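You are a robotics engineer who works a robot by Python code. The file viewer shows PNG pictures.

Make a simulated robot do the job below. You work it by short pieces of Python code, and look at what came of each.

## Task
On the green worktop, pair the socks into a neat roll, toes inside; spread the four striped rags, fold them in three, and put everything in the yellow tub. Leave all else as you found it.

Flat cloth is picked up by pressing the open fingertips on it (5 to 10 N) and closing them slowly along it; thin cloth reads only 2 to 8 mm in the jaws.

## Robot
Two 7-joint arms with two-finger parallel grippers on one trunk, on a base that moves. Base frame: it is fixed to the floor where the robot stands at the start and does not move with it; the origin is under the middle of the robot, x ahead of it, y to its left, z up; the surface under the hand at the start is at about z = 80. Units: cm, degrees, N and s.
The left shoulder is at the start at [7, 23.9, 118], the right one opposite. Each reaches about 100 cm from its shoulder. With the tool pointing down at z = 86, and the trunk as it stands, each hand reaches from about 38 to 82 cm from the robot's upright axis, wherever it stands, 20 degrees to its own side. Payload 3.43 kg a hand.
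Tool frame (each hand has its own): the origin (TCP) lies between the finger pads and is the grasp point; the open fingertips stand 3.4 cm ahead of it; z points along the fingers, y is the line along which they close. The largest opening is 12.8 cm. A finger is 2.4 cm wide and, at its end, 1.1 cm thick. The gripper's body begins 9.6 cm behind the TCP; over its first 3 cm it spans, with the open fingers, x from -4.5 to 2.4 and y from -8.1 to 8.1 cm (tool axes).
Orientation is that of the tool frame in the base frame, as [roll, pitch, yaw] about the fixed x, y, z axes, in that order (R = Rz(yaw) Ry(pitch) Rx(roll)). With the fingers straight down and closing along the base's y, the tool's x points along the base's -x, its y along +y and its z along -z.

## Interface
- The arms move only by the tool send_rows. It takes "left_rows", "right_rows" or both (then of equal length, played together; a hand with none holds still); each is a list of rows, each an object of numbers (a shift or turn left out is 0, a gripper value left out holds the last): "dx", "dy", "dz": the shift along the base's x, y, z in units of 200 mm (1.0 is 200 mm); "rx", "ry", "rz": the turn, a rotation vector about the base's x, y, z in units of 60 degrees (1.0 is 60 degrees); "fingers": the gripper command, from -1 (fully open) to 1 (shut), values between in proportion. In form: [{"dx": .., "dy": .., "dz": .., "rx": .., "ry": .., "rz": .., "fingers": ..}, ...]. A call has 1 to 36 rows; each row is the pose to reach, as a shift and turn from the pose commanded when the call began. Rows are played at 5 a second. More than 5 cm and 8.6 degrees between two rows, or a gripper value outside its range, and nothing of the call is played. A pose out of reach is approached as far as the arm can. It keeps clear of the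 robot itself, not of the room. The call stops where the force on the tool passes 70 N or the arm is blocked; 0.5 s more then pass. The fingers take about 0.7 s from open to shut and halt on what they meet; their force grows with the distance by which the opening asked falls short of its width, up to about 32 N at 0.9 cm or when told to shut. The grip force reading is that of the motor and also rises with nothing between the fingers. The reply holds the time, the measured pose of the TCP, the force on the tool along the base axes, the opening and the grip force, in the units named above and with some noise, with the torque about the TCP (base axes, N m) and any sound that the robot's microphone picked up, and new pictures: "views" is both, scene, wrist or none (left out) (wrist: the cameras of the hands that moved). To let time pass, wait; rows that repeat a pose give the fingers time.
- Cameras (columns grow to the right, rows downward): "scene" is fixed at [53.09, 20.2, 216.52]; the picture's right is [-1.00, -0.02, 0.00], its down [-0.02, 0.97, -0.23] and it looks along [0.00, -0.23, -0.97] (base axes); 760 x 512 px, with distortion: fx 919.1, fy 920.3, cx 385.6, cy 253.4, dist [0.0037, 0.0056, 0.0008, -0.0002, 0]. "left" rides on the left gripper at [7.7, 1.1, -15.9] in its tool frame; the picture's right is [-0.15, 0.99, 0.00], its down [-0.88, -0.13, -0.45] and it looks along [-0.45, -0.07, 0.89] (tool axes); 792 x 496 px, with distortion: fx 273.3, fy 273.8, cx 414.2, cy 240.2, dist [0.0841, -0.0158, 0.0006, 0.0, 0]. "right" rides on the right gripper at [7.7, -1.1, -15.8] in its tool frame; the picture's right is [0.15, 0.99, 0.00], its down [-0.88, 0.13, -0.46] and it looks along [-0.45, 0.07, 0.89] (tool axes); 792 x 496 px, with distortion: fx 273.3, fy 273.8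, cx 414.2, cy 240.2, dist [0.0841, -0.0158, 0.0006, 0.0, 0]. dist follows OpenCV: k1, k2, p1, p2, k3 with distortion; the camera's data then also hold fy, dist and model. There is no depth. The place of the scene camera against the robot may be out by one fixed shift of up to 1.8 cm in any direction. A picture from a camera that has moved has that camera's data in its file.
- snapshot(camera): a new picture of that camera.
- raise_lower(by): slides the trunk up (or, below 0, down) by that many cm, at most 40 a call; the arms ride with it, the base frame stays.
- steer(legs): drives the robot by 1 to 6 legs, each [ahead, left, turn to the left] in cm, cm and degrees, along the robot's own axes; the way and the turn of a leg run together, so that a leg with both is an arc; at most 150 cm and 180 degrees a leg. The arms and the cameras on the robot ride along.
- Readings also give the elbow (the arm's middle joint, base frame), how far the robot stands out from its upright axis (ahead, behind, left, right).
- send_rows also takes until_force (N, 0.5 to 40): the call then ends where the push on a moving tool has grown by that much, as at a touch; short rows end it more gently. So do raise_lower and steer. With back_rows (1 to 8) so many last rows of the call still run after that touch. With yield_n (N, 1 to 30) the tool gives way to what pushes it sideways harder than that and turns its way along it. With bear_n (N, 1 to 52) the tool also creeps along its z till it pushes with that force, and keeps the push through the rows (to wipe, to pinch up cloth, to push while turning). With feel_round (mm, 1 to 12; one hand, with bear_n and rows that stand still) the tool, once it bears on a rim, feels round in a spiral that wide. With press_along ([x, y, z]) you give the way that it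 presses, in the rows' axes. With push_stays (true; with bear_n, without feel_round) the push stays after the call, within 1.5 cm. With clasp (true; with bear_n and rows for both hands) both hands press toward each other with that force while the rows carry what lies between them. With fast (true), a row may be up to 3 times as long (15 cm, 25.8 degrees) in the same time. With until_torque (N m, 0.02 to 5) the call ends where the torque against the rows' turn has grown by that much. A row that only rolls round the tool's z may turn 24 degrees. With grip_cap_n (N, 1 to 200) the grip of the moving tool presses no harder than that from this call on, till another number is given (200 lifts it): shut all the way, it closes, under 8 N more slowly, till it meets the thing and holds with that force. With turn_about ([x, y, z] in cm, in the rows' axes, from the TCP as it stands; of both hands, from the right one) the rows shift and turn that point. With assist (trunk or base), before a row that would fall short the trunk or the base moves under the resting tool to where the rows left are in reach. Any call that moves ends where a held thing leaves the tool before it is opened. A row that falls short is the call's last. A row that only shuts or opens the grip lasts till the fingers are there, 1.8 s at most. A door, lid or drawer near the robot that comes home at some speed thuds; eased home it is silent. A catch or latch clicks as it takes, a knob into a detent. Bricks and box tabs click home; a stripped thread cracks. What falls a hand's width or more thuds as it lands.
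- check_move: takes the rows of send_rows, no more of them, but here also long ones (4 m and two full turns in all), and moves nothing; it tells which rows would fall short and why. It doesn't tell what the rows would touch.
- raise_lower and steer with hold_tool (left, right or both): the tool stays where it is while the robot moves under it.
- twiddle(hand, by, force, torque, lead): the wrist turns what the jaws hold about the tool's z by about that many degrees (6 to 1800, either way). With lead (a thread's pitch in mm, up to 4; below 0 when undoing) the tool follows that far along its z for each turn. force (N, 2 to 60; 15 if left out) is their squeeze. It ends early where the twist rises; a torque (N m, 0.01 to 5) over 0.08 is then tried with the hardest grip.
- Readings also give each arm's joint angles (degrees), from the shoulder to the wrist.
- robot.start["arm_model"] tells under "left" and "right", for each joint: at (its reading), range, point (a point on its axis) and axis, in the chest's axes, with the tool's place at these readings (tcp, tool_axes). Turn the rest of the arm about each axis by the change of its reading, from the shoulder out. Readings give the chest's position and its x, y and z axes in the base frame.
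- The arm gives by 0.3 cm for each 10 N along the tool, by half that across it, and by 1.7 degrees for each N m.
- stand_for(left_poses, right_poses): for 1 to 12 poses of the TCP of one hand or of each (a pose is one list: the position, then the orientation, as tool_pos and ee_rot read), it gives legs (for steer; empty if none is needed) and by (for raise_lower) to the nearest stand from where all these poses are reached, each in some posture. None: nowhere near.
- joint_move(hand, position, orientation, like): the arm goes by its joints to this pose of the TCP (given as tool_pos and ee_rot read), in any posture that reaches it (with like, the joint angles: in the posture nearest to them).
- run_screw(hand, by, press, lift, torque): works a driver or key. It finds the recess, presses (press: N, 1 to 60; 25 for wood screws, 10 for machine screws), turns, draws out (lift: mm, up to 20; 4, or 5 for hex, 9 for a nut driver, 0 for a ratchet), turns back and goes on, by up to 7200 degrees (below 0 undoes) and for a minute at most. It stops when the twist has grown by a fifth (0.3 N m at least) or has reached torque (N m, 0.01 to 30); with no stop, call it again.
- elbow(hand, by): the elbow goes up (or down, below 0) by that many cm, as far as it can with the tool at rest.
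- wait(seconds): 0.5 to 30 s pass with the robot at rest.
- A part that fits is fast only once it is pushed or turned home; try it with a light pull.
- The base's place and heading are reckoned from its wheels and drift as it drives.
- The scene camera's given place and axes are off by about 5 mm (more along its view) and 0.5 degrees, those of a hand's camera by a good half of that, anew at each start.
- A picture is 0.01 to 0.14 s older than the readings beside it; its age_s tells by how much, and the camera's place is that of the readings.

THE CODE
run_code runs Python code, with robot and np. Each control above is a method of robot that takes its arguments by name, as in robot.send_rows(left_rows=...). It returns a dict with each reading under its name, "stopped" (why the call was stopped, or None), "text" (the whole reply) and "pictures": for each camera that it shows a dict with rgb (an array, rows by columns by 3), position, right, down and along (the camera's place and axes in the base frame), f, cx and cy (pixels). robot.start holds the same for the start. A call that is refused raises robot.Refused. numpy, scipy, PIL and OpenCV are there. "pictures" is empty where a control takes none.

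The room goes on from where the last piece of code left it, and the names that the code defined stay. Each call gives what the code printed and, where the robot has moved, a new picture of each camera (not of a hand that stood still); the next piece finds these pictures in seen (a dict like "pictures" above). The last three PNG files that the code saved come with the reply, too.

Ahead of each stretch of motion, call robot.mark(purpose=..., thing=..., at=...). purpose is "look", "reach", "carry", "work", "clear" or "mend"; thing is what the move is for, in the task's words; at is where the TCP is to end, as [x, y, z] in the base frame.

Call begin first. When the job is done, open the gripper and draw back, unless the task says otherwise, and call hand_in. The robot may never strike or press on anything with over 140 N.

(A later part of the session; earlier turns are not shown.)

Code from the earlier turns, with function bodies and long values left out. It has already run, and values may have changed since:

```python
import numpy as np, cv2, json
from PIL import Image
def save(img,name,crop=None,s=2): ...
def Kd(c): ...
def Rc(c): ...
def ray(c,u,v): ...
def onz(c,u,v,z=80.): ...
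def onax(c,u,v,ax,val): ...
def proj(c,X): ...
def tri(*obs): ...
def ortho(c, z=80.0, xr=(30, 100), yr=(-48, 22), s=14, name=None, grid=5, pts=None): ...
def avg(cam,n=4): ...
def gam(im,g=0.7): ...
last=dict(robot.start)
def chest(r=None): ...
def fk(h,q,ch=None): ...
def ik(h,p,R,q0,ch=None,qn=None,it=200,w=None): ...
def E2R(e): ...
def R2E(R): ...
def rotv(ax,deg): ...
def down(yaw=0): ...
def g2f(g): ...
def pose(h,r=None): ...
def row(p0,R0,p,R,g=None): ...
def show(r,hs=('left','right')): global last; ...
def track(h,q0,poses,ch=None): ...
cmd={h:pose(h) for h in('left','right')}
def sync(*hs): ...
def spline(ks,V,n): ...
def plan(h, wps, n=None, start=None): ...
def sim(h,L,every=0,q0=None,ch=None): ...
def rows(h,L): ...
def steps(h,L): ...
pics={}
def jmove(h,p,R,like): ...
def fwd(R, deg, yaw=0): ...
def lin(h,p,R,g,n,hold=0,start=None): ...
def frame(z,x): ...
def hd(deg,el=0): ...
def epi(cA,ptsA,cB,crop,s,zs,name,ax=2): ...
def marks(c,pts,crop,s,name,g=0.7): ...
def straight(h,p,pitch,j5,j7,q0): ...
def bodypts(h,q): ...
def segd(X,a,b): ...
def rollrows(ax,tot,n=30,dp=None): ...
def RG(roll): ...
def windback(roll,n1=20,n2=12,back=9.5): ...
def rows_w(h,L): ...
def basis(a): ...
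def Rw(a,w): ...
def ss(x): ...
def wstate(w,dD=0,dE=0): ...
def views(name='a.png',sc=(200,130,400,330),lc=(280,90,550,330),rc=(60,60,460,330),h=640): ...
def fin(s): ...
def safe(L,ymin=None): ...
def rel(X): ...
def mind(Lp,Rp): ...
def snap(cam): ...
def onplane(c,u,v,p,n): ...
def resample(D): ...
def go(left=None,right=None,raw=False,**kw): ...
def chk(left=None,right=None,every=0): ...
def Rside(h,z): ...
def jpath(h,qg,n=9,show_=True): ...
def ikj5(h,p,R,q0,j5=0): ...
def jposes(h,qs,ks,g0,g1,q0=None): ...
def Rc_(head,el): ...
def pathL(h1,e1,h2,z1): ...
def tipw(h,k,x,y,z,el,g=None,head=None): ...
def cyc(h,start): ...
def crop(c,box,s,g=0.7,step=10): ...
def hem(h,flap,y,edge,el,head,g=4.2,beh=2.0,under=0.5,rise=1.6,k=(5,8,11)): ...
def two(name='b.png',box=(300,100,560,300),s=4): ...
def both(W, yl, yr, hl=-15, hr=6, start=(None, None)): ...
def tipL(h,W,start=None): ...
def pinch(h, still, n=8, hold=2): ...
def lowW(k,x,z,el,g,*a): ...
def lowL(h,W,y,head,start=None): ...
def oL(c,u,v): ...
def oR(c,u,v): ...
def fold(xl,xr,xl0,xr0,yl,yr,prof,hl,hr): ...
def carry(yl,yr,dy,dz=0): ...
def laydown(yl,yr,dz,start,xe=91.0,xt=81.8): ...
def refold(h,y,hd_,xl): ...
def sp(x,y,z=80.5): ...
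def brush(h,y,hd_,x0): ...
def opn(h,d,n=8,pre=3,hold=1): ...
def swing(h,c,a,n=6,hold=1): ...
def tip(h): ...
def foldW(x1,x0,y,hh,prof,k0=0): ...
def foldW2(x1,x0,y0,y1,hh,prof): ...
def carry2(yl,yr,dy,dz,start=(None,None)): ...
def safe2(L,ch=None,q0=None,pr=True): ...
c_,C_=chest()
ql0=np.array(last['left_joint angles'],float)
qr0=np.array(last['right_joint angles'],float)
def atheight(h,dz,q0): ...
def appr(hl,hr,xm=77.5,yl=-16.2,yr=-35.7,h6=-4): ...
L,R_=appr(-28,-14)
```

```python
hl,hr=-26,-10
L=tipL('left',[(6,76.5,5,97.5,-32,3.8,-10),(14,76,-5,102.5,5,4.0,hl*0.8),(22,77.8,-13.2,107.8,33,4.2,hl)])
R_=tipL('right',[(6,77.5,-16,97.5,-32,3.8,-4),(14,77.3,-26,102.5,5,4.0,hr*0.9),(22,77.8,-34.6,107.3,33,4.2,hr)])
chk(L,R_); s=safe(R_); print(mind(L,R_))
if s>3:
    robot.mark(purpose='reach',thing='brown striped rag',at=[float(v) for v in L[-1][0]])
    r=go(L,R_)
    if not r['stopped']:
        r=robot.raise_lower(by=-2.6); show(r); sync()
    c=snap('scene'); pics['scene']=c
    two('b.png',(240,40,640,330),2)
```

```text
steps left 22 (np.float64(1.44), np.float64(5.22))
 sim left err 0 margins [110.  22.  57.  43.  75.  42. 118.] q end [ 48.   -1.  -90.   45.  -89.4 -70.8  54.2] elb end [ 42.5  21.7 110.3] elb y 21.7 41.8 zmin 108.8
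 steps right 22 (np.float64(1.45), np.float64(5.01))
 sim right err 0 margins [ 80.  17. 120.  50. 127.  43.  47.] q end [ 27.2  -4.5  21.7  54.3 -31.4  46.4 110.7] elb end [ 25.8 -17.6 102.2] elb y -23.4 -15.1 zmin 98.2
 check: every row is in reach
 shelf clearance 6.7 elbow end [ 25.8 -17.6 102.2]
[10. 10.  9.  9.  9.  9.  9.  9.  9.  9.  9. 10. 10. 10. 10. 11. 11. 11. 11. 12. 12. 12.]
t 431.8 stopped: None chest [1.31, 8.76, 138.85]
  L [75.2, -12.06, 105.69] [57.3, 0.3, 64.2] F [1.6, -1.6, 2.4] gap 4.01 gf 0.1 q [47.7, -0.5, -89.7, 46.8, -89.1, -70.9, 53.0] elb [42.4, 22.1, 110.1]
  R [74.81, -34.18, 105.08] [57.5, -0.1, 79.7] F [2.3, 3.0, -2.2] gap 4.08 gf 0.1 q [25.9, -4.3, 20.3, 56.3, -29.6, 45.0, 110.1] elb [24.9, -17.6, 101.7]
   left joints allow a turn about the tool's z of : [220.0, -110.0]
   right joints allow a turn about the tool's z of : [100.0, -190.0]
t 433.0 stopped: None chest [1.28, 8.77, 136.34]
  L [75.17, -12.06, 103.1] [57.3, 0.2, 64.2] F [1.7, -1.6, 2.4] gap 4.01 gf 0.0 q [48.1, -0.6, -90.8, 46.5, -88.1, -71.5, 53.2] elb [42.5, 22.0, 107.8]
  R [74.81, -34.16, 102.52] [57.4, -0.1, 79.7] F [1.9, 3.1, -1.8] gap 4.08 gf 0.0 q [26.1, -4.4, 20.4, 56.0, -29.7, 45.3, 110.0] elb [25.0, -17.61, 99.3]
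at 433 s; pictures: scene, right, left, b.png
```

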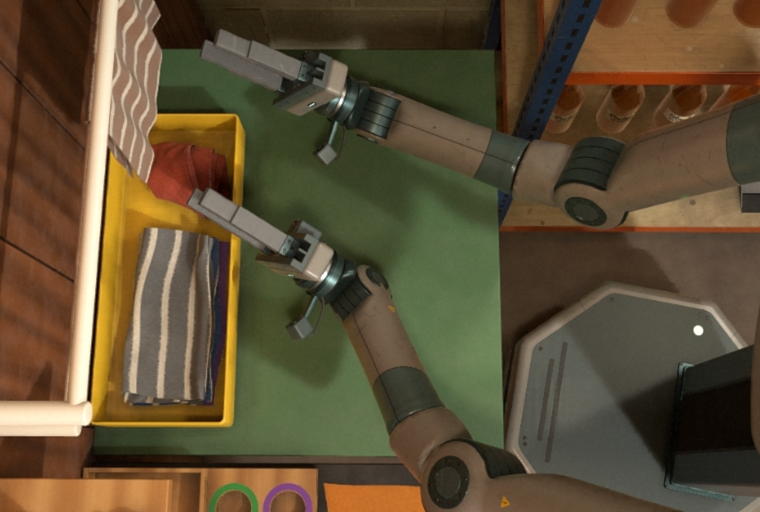

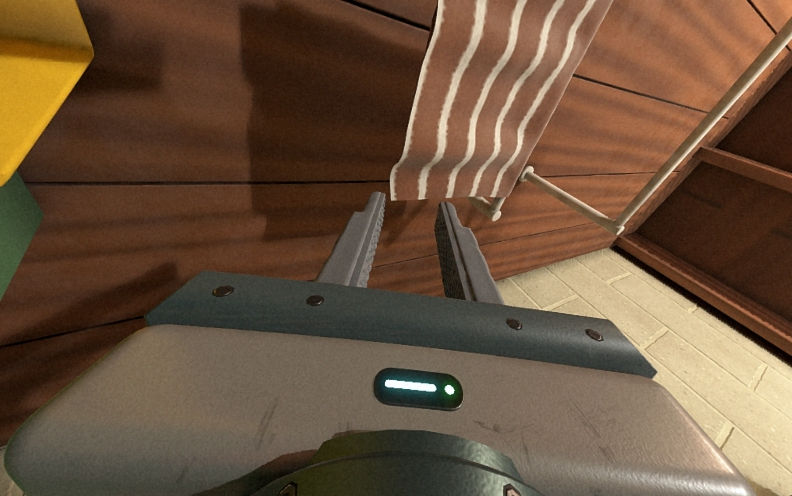

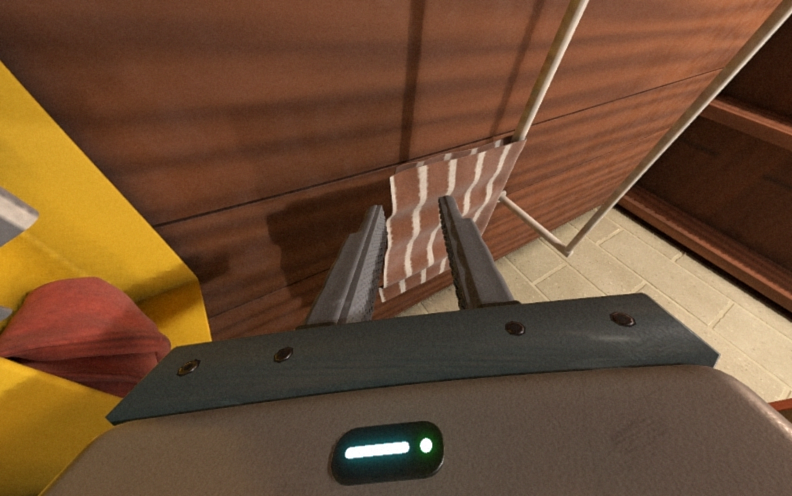

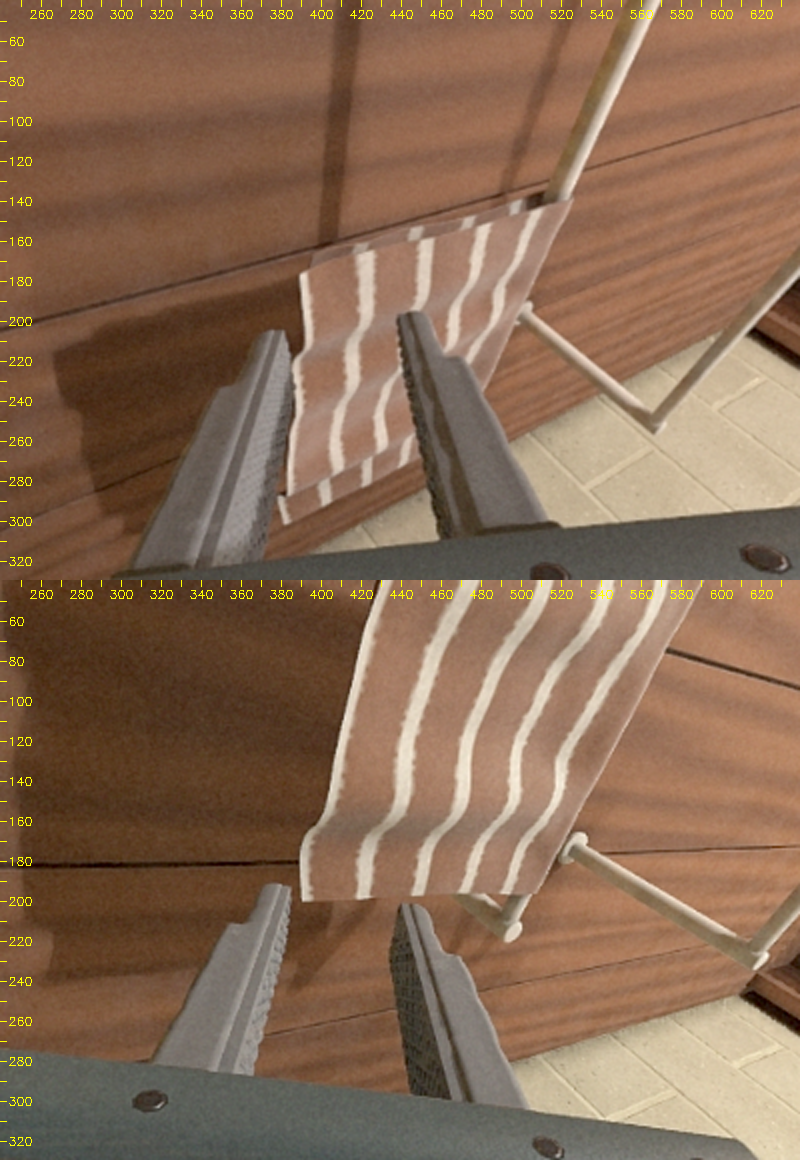

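```python
l=pics['left']; r_=pics['right']; c=pics['scene']
Image.fromarray(crop(l,(360,140,480,310),6)).save('a.png')
Image.fromarray(crop(r_,(370,0,530,220),5)).save('b.png')
Image.fromarray(crop(c,(95,0,185,200),5)).save('c.png')
```

```text
at 433 s; pictures: a.png, b.png, c.png
```

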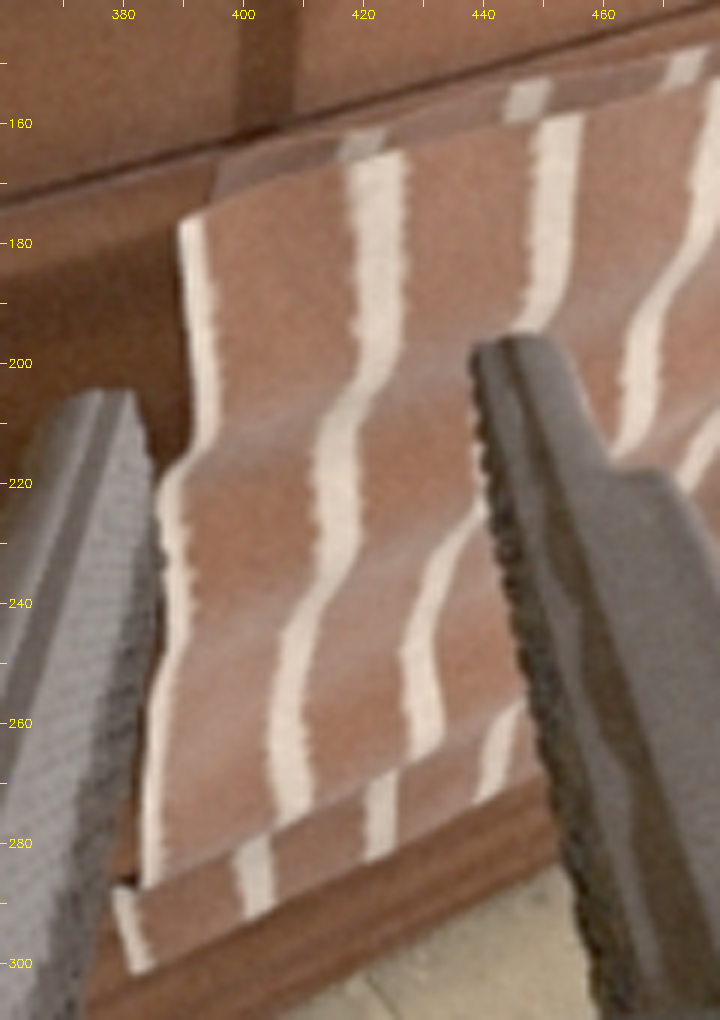

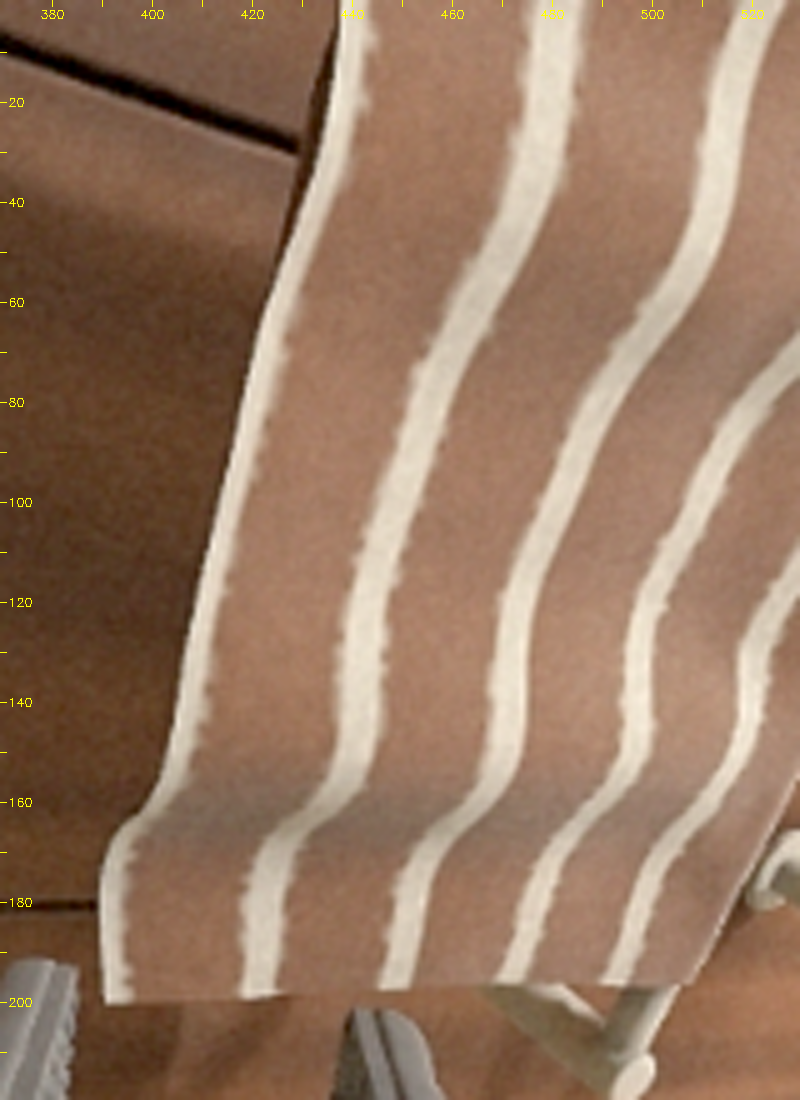

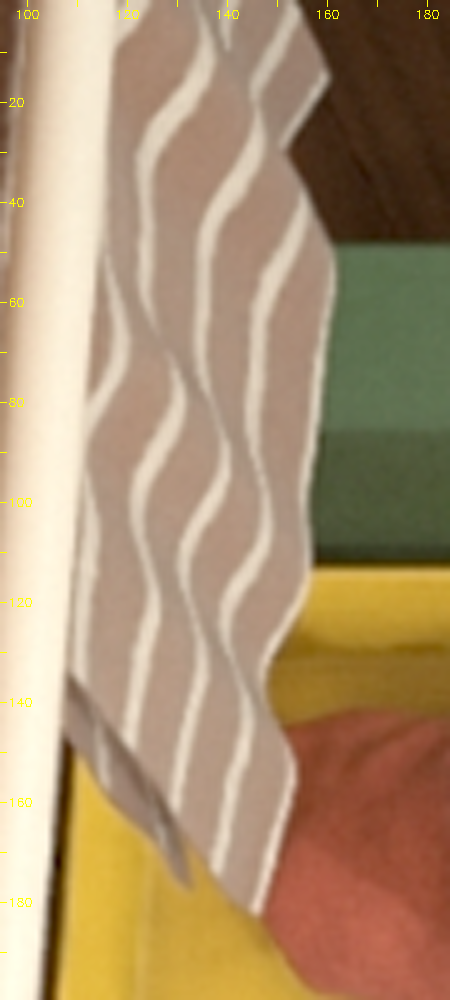

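```python
print('FL',tri((c,147,182.5),oL(l,389,176)))
print('BL',tri((c,133,177),oL(l,396,165.5)))
print('FR s+r',tri((c,160.3,15),oR(r_,390.5,200)),'l+r',tri(oL(l,381,302),oR(r_,390.5,200)),'s+l',tri((c,160.3,15),oL(l,381,302)))
for uv in [(147,182.5),(150,168),(153.5,153),(147.5,135),(157,115),(156,95),(161,52),(156,40),(151,29),(155,22),(160.3,15)]:
    print(uv,np.round(onz(c,*uv,106.5),2))
for uv in [(389,176),(391,195),(392,213),(386,220),(387,248),(383,287)]: print('l',uv,np.round(onz(*oL(l,*uv),106.6),2))
for uv in [(390.5,200),(389.5,180),(392,168),(400,160),(404,145),(420,70)]: print('r',uv,np.round(onz(*oR(r_,*uv),106.1),2))
```

```text
FL (array([ 83.85, -14.31, 106.51]), [0.08, 0.08])
BL (array([ 85.2 , -14.47, 108.08]), [0.08, 0.08])
FR s+r (array([ 83.86, -37.46, 106.51]), [0.09, 0.09]) l+r (array([ 83.63, -37.35, 106.21]), [0.17, 0.17]) s+l (array([ 83.93, -37.6 , 106.16]), [0.08, 0.08])
(147, 182.5) [ 83.8  -14.37 106.5 ]
(150, 168) [ 83.58 -16.28 106.5 ]
(153.5, 153) [ 83.3  -18.28 106.5 ]
(147.5, 135) [ 84.25 -20.67 106.5 ]
(157, 115) [ 83.25 -23.4  106.5 ]
(156, 95) [ 83.6  -26.13 106.5 ]
(161, 52) [ 83.41 -32.13 106.5 ]
(156, 40) [ 84.19 -33.81 106.5 ]
(151, 29) [ 84.97 -35.36 106.5 ]
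(155, 22) [ 84.52 -36.37 106.5 ]
(160.3, 15) [ 83.91 -37.39 106.5 ]
l (389, 176) [ 84.06 -14.38 106.6 ]
l (391, 195) [ 83.53 -16.24 106.6 ]
l (392, 213) [ 83.14 -18.3  106.6 ]
l (386, 220) [ 84.25 -20.3  106.6 ]
l (387, 248) [ 83.73 -24.57 106.6 ]
l (383, 287) [ 84.22 -34.13 106.6 ]
r (390.5, 200) [ 83.17 -37.11 106.1 ]
r (389.5, 180) [ 84.09 -35.47 106.1 ]
r (392, 168) [ 84.1  -34.26 106.1 ]
r (400, 160) [ 83.11 -33.03 106.1 ]
r (404, 145) [ 83.02 -31.67 106.1 ]
r (420, 70) [ 83.14 -26.29 106.1 ]
at 433 s; pictures: none, as the robot has not moved
```

```python
def lowX(h,W,start=None):
    out=[]
    for k,x,y,z,el,g,head in W:
        R=rotv([0,0,1],head)@Rc_(0,el)
        out.append((k,np.array([x,y,z+0.3])-3.4*R[:,2]+g/2*R[:,1],R,g))
    return plan(h,out,start=start)
fl,zl_=83.6,106.55; fr,zr_=84.55,106.3
L=lowX('left',[(5,fl-0.6,-15.7,zl_-1.5,33,4.2,hl),(8,fl+1.7,-16.7,zl_-0.7,33,4.2,hl),(11,fl+1.8,-16.75,zl_+0.8,33,4.2,hl)])
R_=lowX('right',[(5,fr-1.2,-35.55,zr_-1.5,33,4.2,hr),(8,fr+1.6,-35.95,zr_-0.7,33,4.2,hr),(11,fr+1.7,-36.0,zr_+0.8,33,4.2,hr)])
print(L[-1][1][:,1]); chk(L,R_); s=safe(R_); print(mind(L,R_))
```

```text
[-0.48951832  0.23875404  0.83867057]
 steps left 11 (np.float64(1.23), np.float64(0.12))
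 sim left err 0.52 margins [115.   3.  53.   1.  73.  44.  92.] q end [ 54.3 -20.1 -93.9   2.6 -91.1 -66.6  79.6] elb end [ 39.8   8.1 113.4] elb y 8.1 20.9 zmin 108.2
 steps right 11 (np.float64(1.27), np.float64(0.14))
 sim right err 0 margins [ 94.  19. 124.  31. 134.  63.  63.] q end [ 39.9  -2.2  21.7  38.5 -29.4  48.  105.7] elb end [ 32.8 -20.7 105.4] elb y -21.3 -18.1 zmin 99.9
 check: every row is in reach
 shelf clearance 7.5 elbow end [ 32.8 -20.7 105.4]
[12. 11. 11. 11. 11. 10. 10. 10. 10. 10. 10.]
at 433 s; pictures: scene
```

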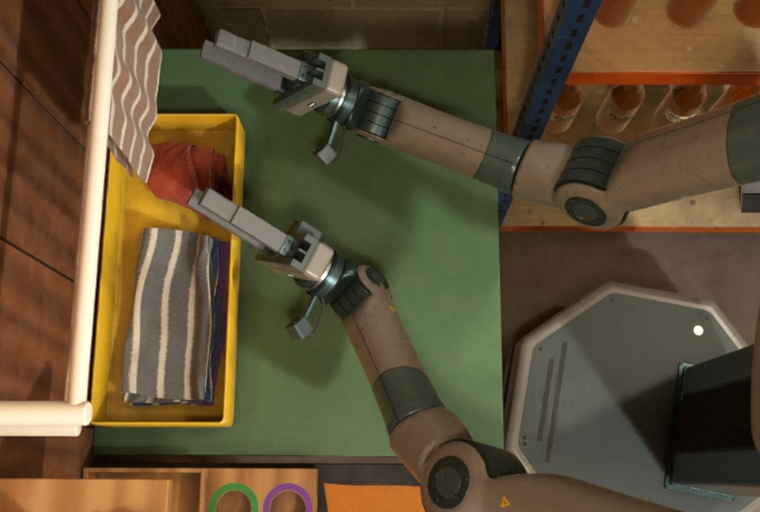

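```python
for el_,h_ in((28,-26),(26,-26),(26,-22),(24,-24),(26,-30)):
    L=lowX('left',[(5,fl-0.6,-15.7,zl_-1.5,el_+1,4.8,h_),(8,fl+1.7,-16.7,zl_-0.7,el_,5.1,h_),(11,fl+1.8,-16.75,zl_+0.7,el_,5.1,h_)])
    print(el_,h_,end=''); sim('left',L)
```

```text
28 -26 sim left err 0.01 margins [115.  17.  56.  33.  76.  45. 114.] q end [ 54.8  -4.3 -88.5  39.4 -83.3 -60.8  55. ] elb end [ 44.9  18.7 112. ] elb y 17.6 21.2 zmin 108.2
26 -26 sim left err 0.01 margins [115.  19.  56.  38.  76.  45. 118.] q end [ 54.9  -2.7 -87.5  43.6 -81.1 -58.8  51.3] elb end [ 45.3  19.9 112. ] elb y 19.0 21.6 zmin 108.2
26 -22 sim left err 0.01 margins [114.  17.  57.  36.  77.  45. 118.] q end [ 54.1  -4.8 -85.8  41.8 -79.6 -60.7  47.5] elb end [ 44.6  18.4 111.8] elb y 17.5 21.2 zmin 108.1
24 -24 sim left err 0.01 margins [115.  20.  57.  41.  77.  45. 119.] q end [ 54.5  -2.3 -85.7  46.5 -77.8 -58.   45.7] elb end [ 45.3  20.2 111.9] elb y 19.4 21.8 zmin 108.1
26 -30 sim left err 0.01 margins [114.  21.  56.  39.  76.  45. 113.] q end [ 55.9  -0.9 -89.6  44.6 -82.8 -57.3  55.9] elb end [ 46.   21.1 112.4] elb y 20.2 22.5 zmin 108.2
at 433 s; pictures: none, as the robot has not moved
```

```python
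L=lowX('left',[(5,fl-0.6,-15.7,zl_-1.5,29,4.8,hl),(8,fl+1.7,-16.7,zl_-0.7,28,5.0,hl),(11,fl+1.8,-16.75,zl_+0.7,28,5.0,hl)])
chk(L,R_); s=safe(R_)
if s>3:
    r=go(L,R_)
    c=snap('scene'); Image.fromarray(crop(c,(95,0,235,220),4)).save('a.png')
    two('b.png',(340,130,500,280),5)
```

```text
steps left 11 (np.float64(1.26), np.float64(0.93))
 sim left err 0.01 margins [115.  17.  56.  33.  76.  45. 114.] q end [ 54.8  -4.5 -88.5  39.2 -83.4 -60.8  55.2] elb end [ 44.9  18.6 112. ] elb y 17.5 21.2 zmin 108.2
 steps right 11 (np.float64(1.27), np.float64(0.14))
 sim right err 0 margins [ 94.  19. 124.  31. 134.  63.  63.] q end [ 39.9  -2.2  21.7  38.5 -29.4  48.  105.7] elb end [ 32.8 -20.7 105.4] elb y -21.3 -18.1 zmin 99.9
 check: every row is in reach
 shelf clearance 7.5 elbow end [ 32.8 -20.7 105.4]
t 436.5 stopped: None chest [1.38, 8.73, 136.34]
  L [81.61, -14.75, 108.19] [61.6, -0.2, 63.8] F [1.8, -1.5, 2.0] gap 5.02 gf 0.1 q [54.5, -3.1, -87.7, 42.4, -83.9, -61.1, 53.3] elb [45.1, 19.7, 111.7]
  R [82.37, -35.33, 107.27] [56.9, 0.2, 80.1] F [1.9, 2.8, -2.3] gap 4.08 gf 0.1 q [38.6, -2.0, 20.0, 41.2, -28.2, 46.8, 106.1] elb [32.2, -20.6, 104.8]
   left joints allow a turn about the tool's z of : [230.0, -110.0]
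   right joints allow a turn about the tool's z of : [80.0, -290.0]
at 437 s; pictures: scene, right, left, a.png, b.png
```

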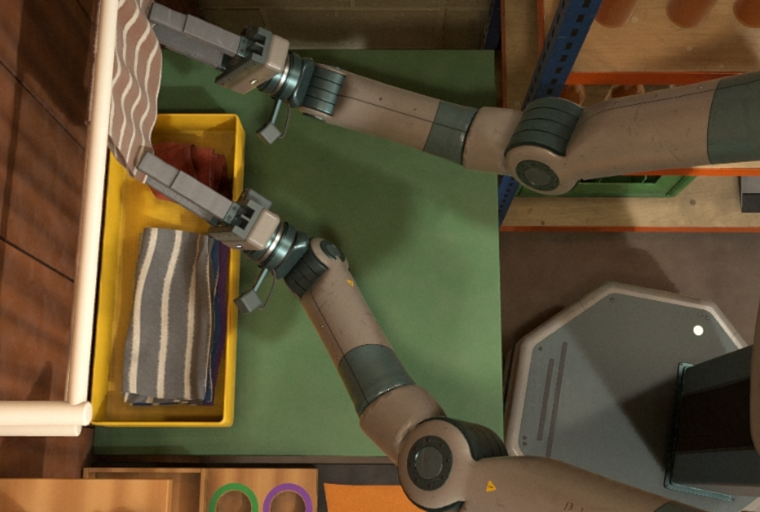

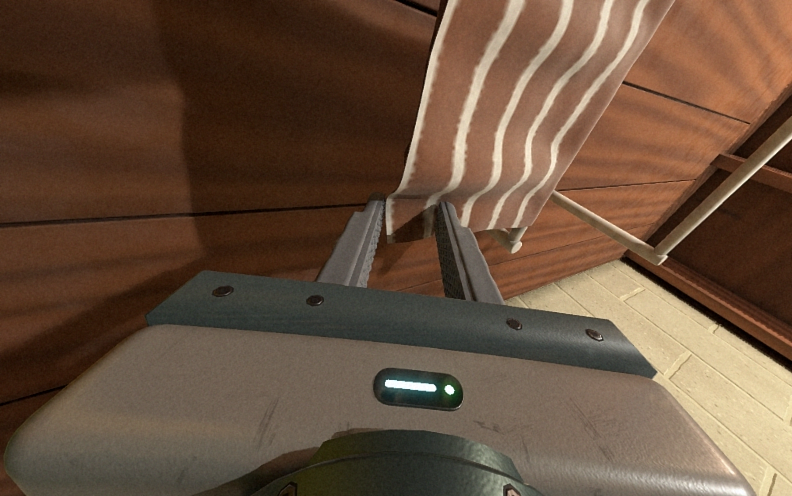

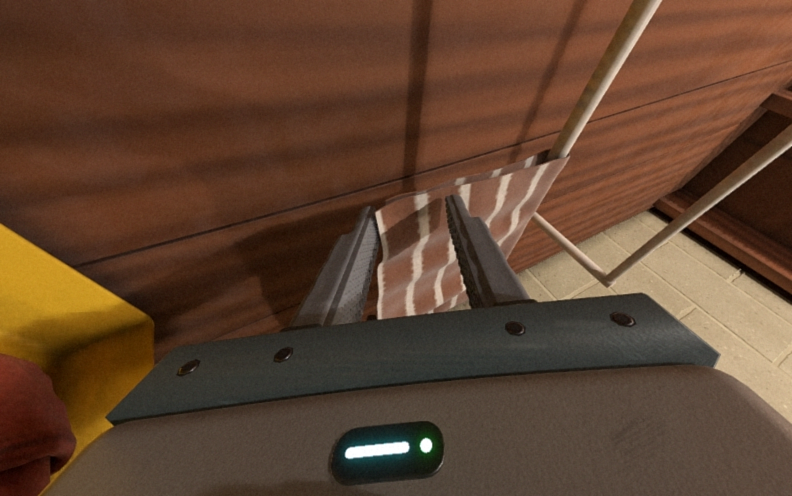

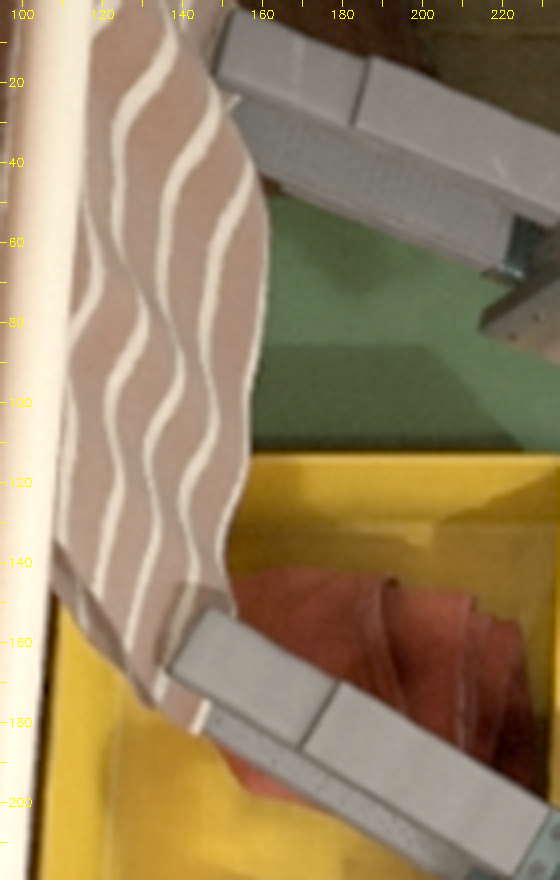

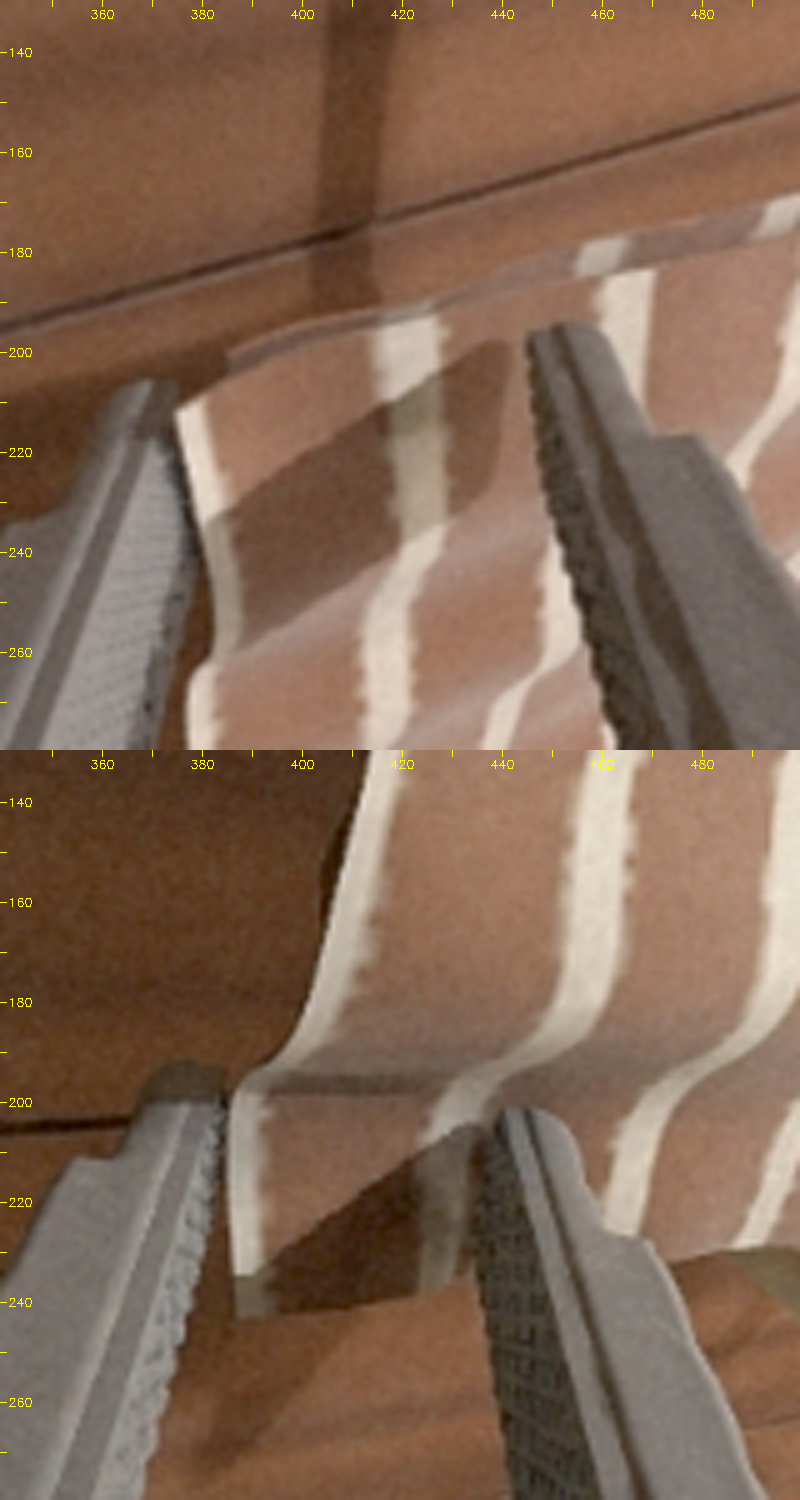

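```python
L=lowX('left',[(3,fl+0.75,-16.4,zl_+1.0,28,3.9,hl),(8,fl-0.3,-16.1,zl_+1.9,28,0,hl)])
R_=lowX('right',[(3,fr+0.6,-35.85,zr_+1.1,33,3.4,hr),(8,fr-0.6,-35.7,zr_+2.0,33,0,hr)])
if safe(R_)>3:
    r=go(L+[L[-1]]*2,R_+[R_[-1]]*2)
    c=snap('scene'); Image.fromarray(crop(c,(95,0,235,220),4)).save('a.png')
    two('b.png',(340,130,500,280),5)
```

```text
shelf clearance 7.7 elbow end [ 31.5 -20.4 104.1]
t 438.8 stopped: None chest [1.35, 8.74, 136.34]
  L [80.6, -14.59, 107.22] [61.9, -0.2, 63.8] F [1.7, -1.4, 3.7] gap 0.21 gf 32.0 q [53.4, -2.5, -87.8, 43.9, -84.0, -61.8, 52.2] elb [44.7, 20.2, 111.0]
  R [81.12, -35.25, 106.75] [56.6, 0.0, 80.1] F [1.4, 2.9, -2.6] gap 0.87 gf 18.1 q [36.4, -2.3, 19.7, 44.3, -27.9, 46.3, 106.9] elb [31.0, -20.2, 103.7]
   left_mean force : [1.54, -1.32, 3.41]
   right_mean force : [1.59, 2.69, -2.45]
   left joints allow a turn about the tool's z of : [230.0, -120.0]
   right joints allow a turn about the tool's z of : [80.0, -290.0]
at 439 s; pictures: scene, right, left, a.png, b.png
```

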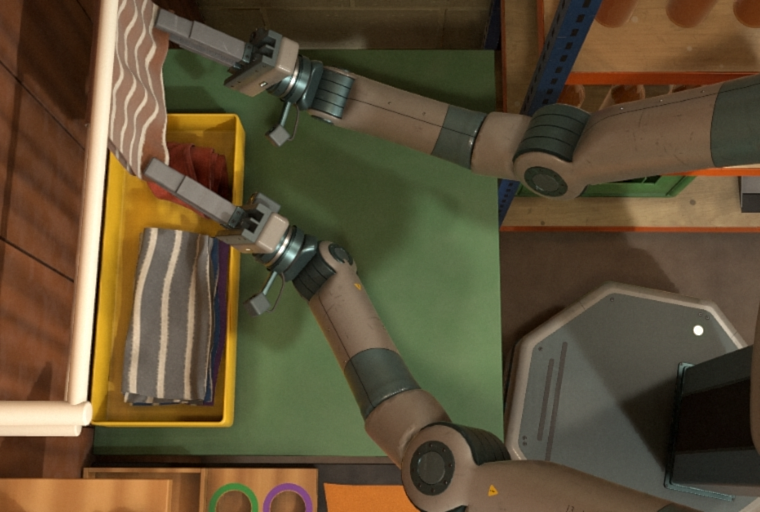

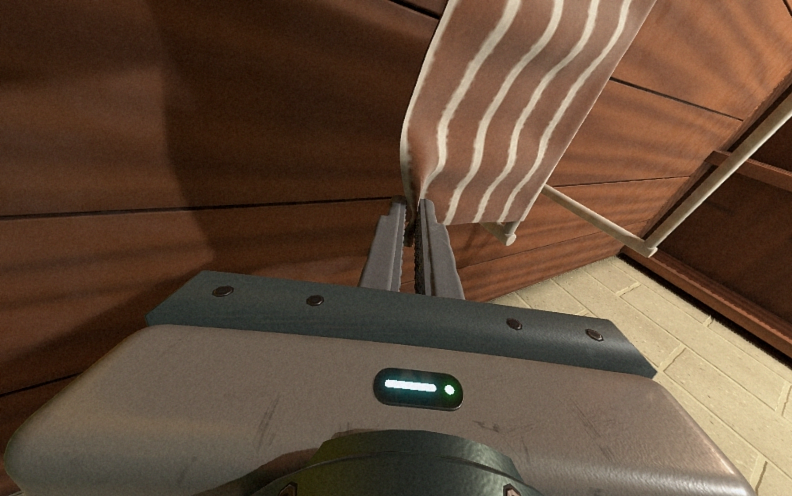

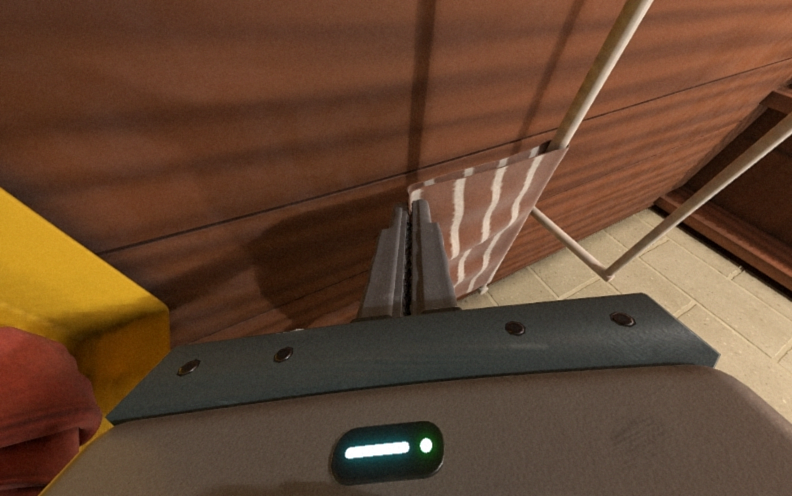

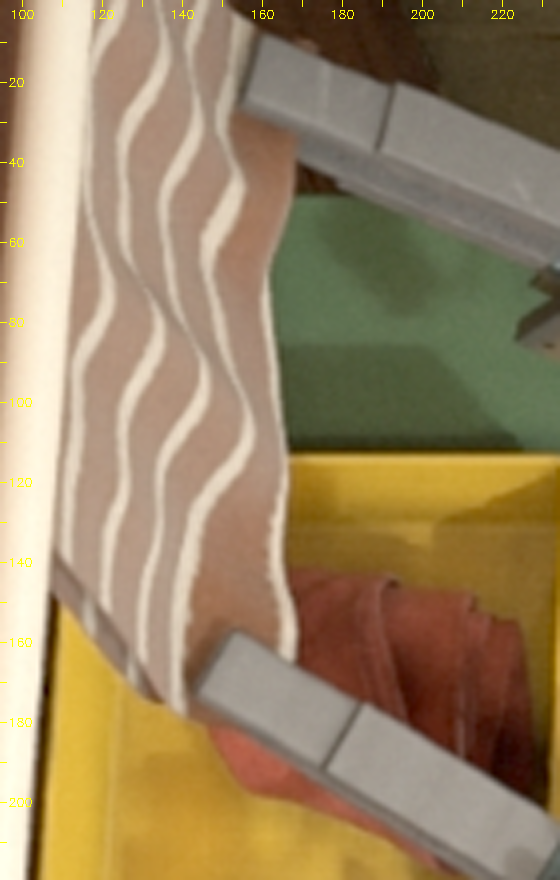

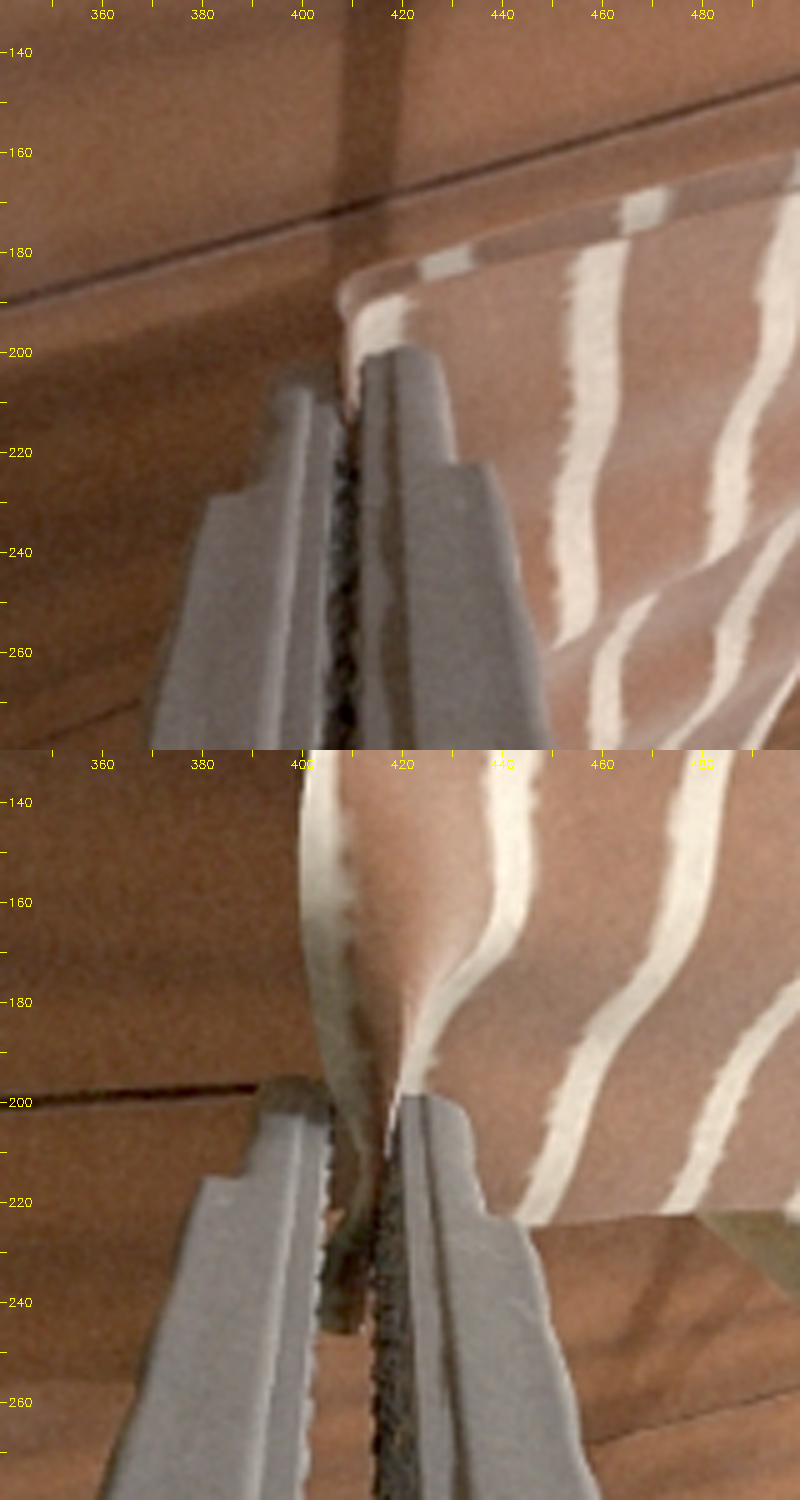

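```python
tl,tr=tip('left'),tip('right'); print(tl,tr)
W=[(4,78.5,110,31,0,-25,-10,-15.0,-35.0),(10,69,113,35,0,-24,-9,-12.0,-32.3),(15,60.5,115.5,37,0,-22,-6,-7.2,-27.7),(21,51,117.5,38,0,-19,0,1.7,-19),(27,40,118,38,0,-16,5,9.2,-11.5),(31,34.5,118,38,0,-15,6,11,-9.7)]
L,R_=both(W,0,0)
chk(L,R_); s=safe(R_); print(mind(L,R_))
if s>3:
    robot.mark(purpose='carry',thing='brown striped rag',at=[float(v) for v in L[-1][0]])
    r=go(L[:5],R_[:5])
    c=snap('scene'); Image.fromarray(crop(c,(95,0,255,220),4)).save('a.png')
    two('b.png',(340,130,500,280),5)
```

```text
[ 83.3  -16.1  108.75] [ 83.95 -35.7  108.6 ]
 steps left 31 (np.float64(2.4), np.float64(0.95))
 sim left err 0.01 margins [ 84.  20.  45.  12.  47.  24. 120.] q end [  18.    30.6 -102.2  132.  -117.   -90.7  -11.3] elb end [26.3 47.9 99.6] elb y 19.8 47.9 zmin 99.6
 steps right 31 (np.float64(2.38), np.float64(1.1))
 sim right err 0 margins [ 26.  16. 128.   9. 131.  71.  48.] q end [-40.   -7.3  -5.8 134.6 -32.4  36.7 119.5] elb end [-19.9  -5.9 101.8] elb y -19.9 -5.9 zmin 93.5
 check: every row is in reach
 shelf clearance 5.3 elbow end [-19.9  -5.9 101.8]
[11. 10. 10. 10. 10. 10. 10. 10. 10. 10. 11. 11. 11. 11. 11. 11. 11. 11. 12. 12. 12. 12. 12. 13. 13. 13. 13. 13. 13. 13. 13.]
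t 440.7 stopped: None chest [1.31, 8.76, 136.27]
  L [74.46, -13.14, 108.68] [58.4, -0.2, 65.2] F [2.0, -1.9, 2.4] gap 0.21 gf 31.8 q [49.4, 3.3, -86.1, 61.4, -84.2, -67.2, 39.7] elb [44.0, 24.8, 108.5]
  R [74.17, -34.23, 108.7] [58.7, 0.2, 80.2] F [2.1, 2.2, -1.6] gap 0.87 gf 18.3 q [22.5, -3.2, 14.9, 72.4, -31.6, 30.9, 117.1] elb [22.7, -17.8, 97.9]
   left joints allow a turn about the tool's z of : [210.0, -130.0]
   right joints allow a turn about the tool's z of : [110.0, -90.0]
at 441 s; pictures: scene, right, left, a.png, b.png
```

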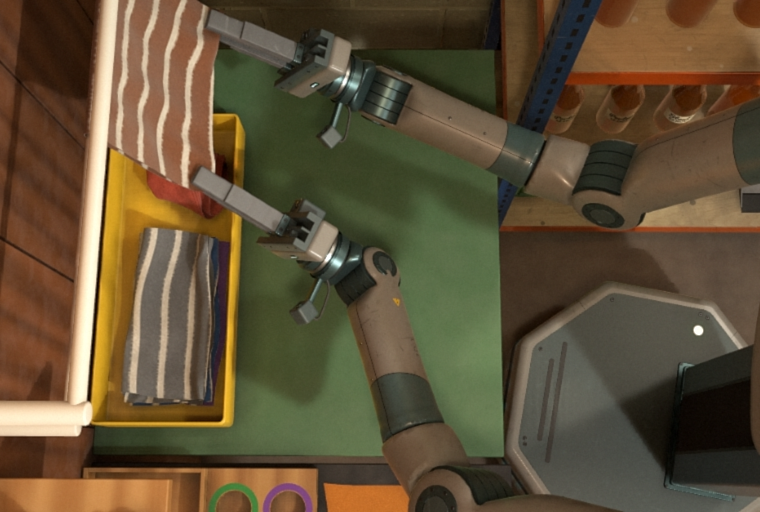

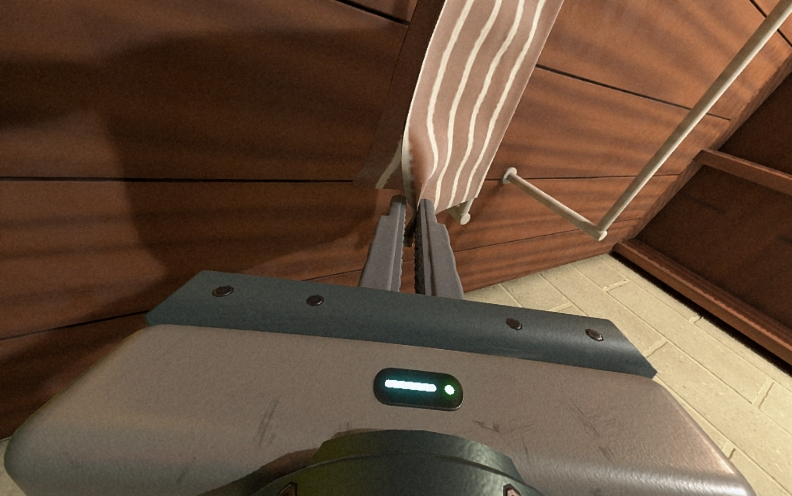

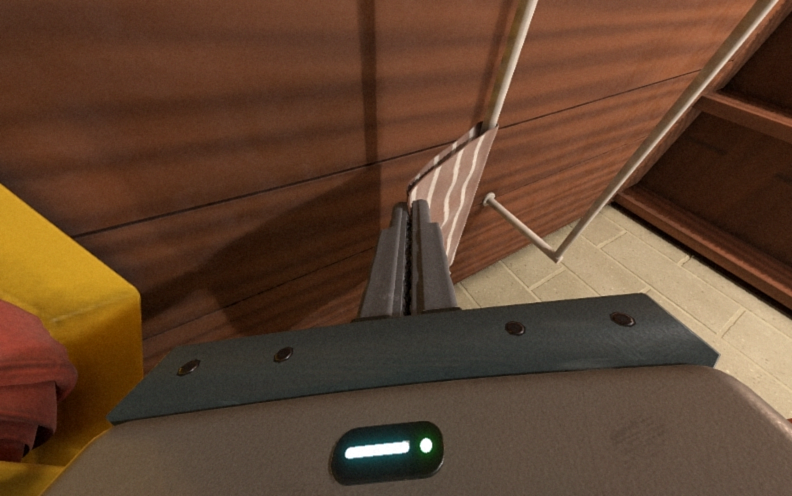

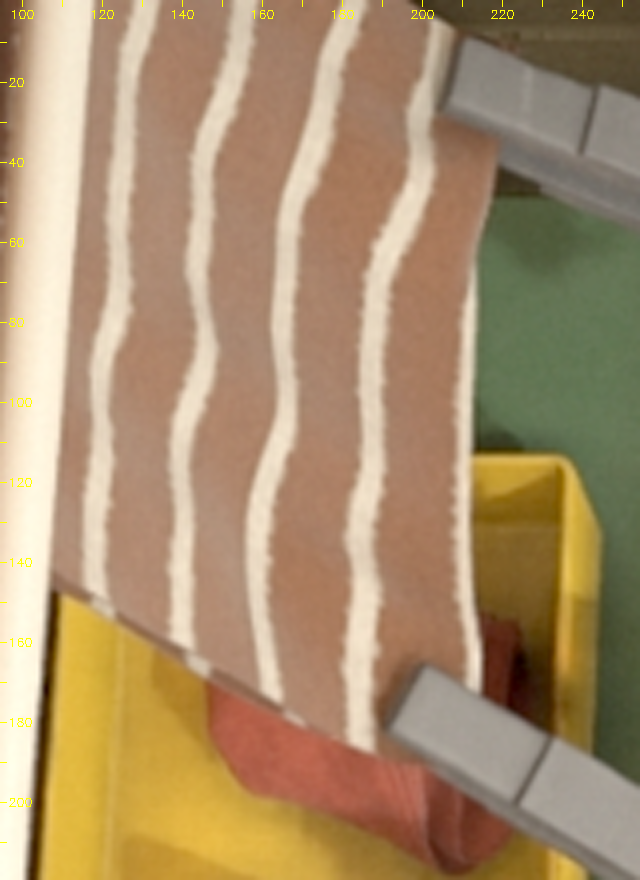

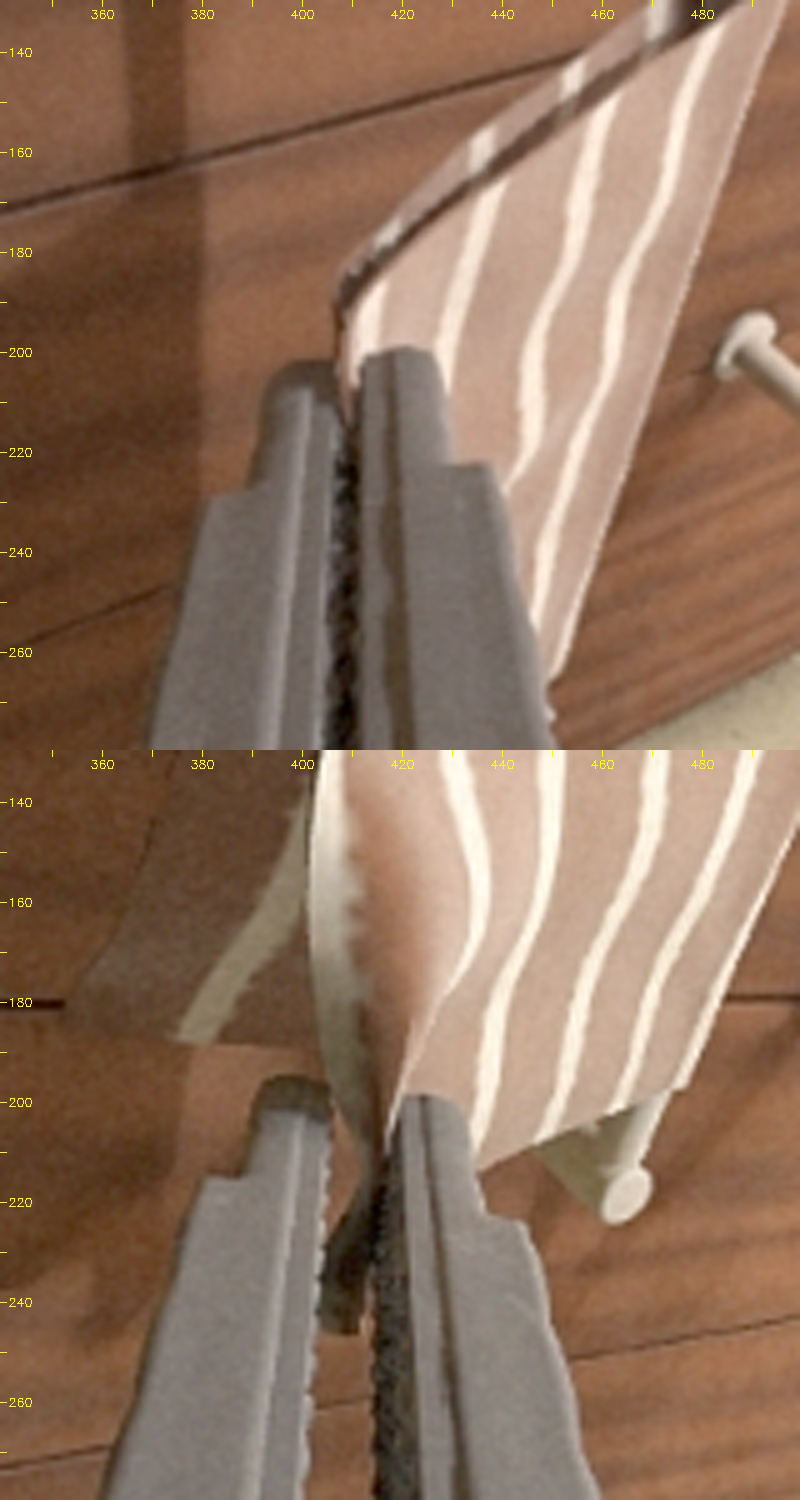

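```python
L=lowX('left',[(3,78.3,-14.9,108.3,30,2.6,-25),(8,79.6,-15.2,105.3,28,5.0,-26)])
chk(L,None)
robot.mark(purpose='mend',thing='brown striped rag',at=[float(v) for v in L[-1][0]])
r=go(L+[L[-1]]*2,None)
c=snap('scene'); pics['scene']=c; Image.fromarray(crop(c,(95,0,255,220),4)).save('a.png')
two('b.png',(340,100,520,300),4)
```

```text
steps left 8 (np.float64(0.49), np.float64(0.68))
 sim left err 0 margins [116.  25.  60.  54.  80.  48. 128.] q end [ 49.5   2.1 -86.9  56.1 -83.2 -64.1  44.1] elb end [ 43.8  23.8 108.6] elb y 23.8 24.1 zmin 108.6
 check: every row is in reach
t 444.1 stopped: None chest [1.3, 8.77, 136.31]
  L [75.81, -13.11, 106.29] [62.2, -0.2, 63.8] F [1.4, -1.3, 2.6] gap 5.09 gf 0.0 q [49.8, 3.3, -87.6, 58.8, -82.0, -64.5, 42.5] elb [44.1, 24.8, 108.7]
   left_mean force : [1.44, -1.6, 2.6]
   right_mean force : [1.93, 2.34, -1.77]
   left joints allow a turn about the tool's z of : [220.0, -120.0]
at 446 s; pictures: scene, left, a.png, b.png
```

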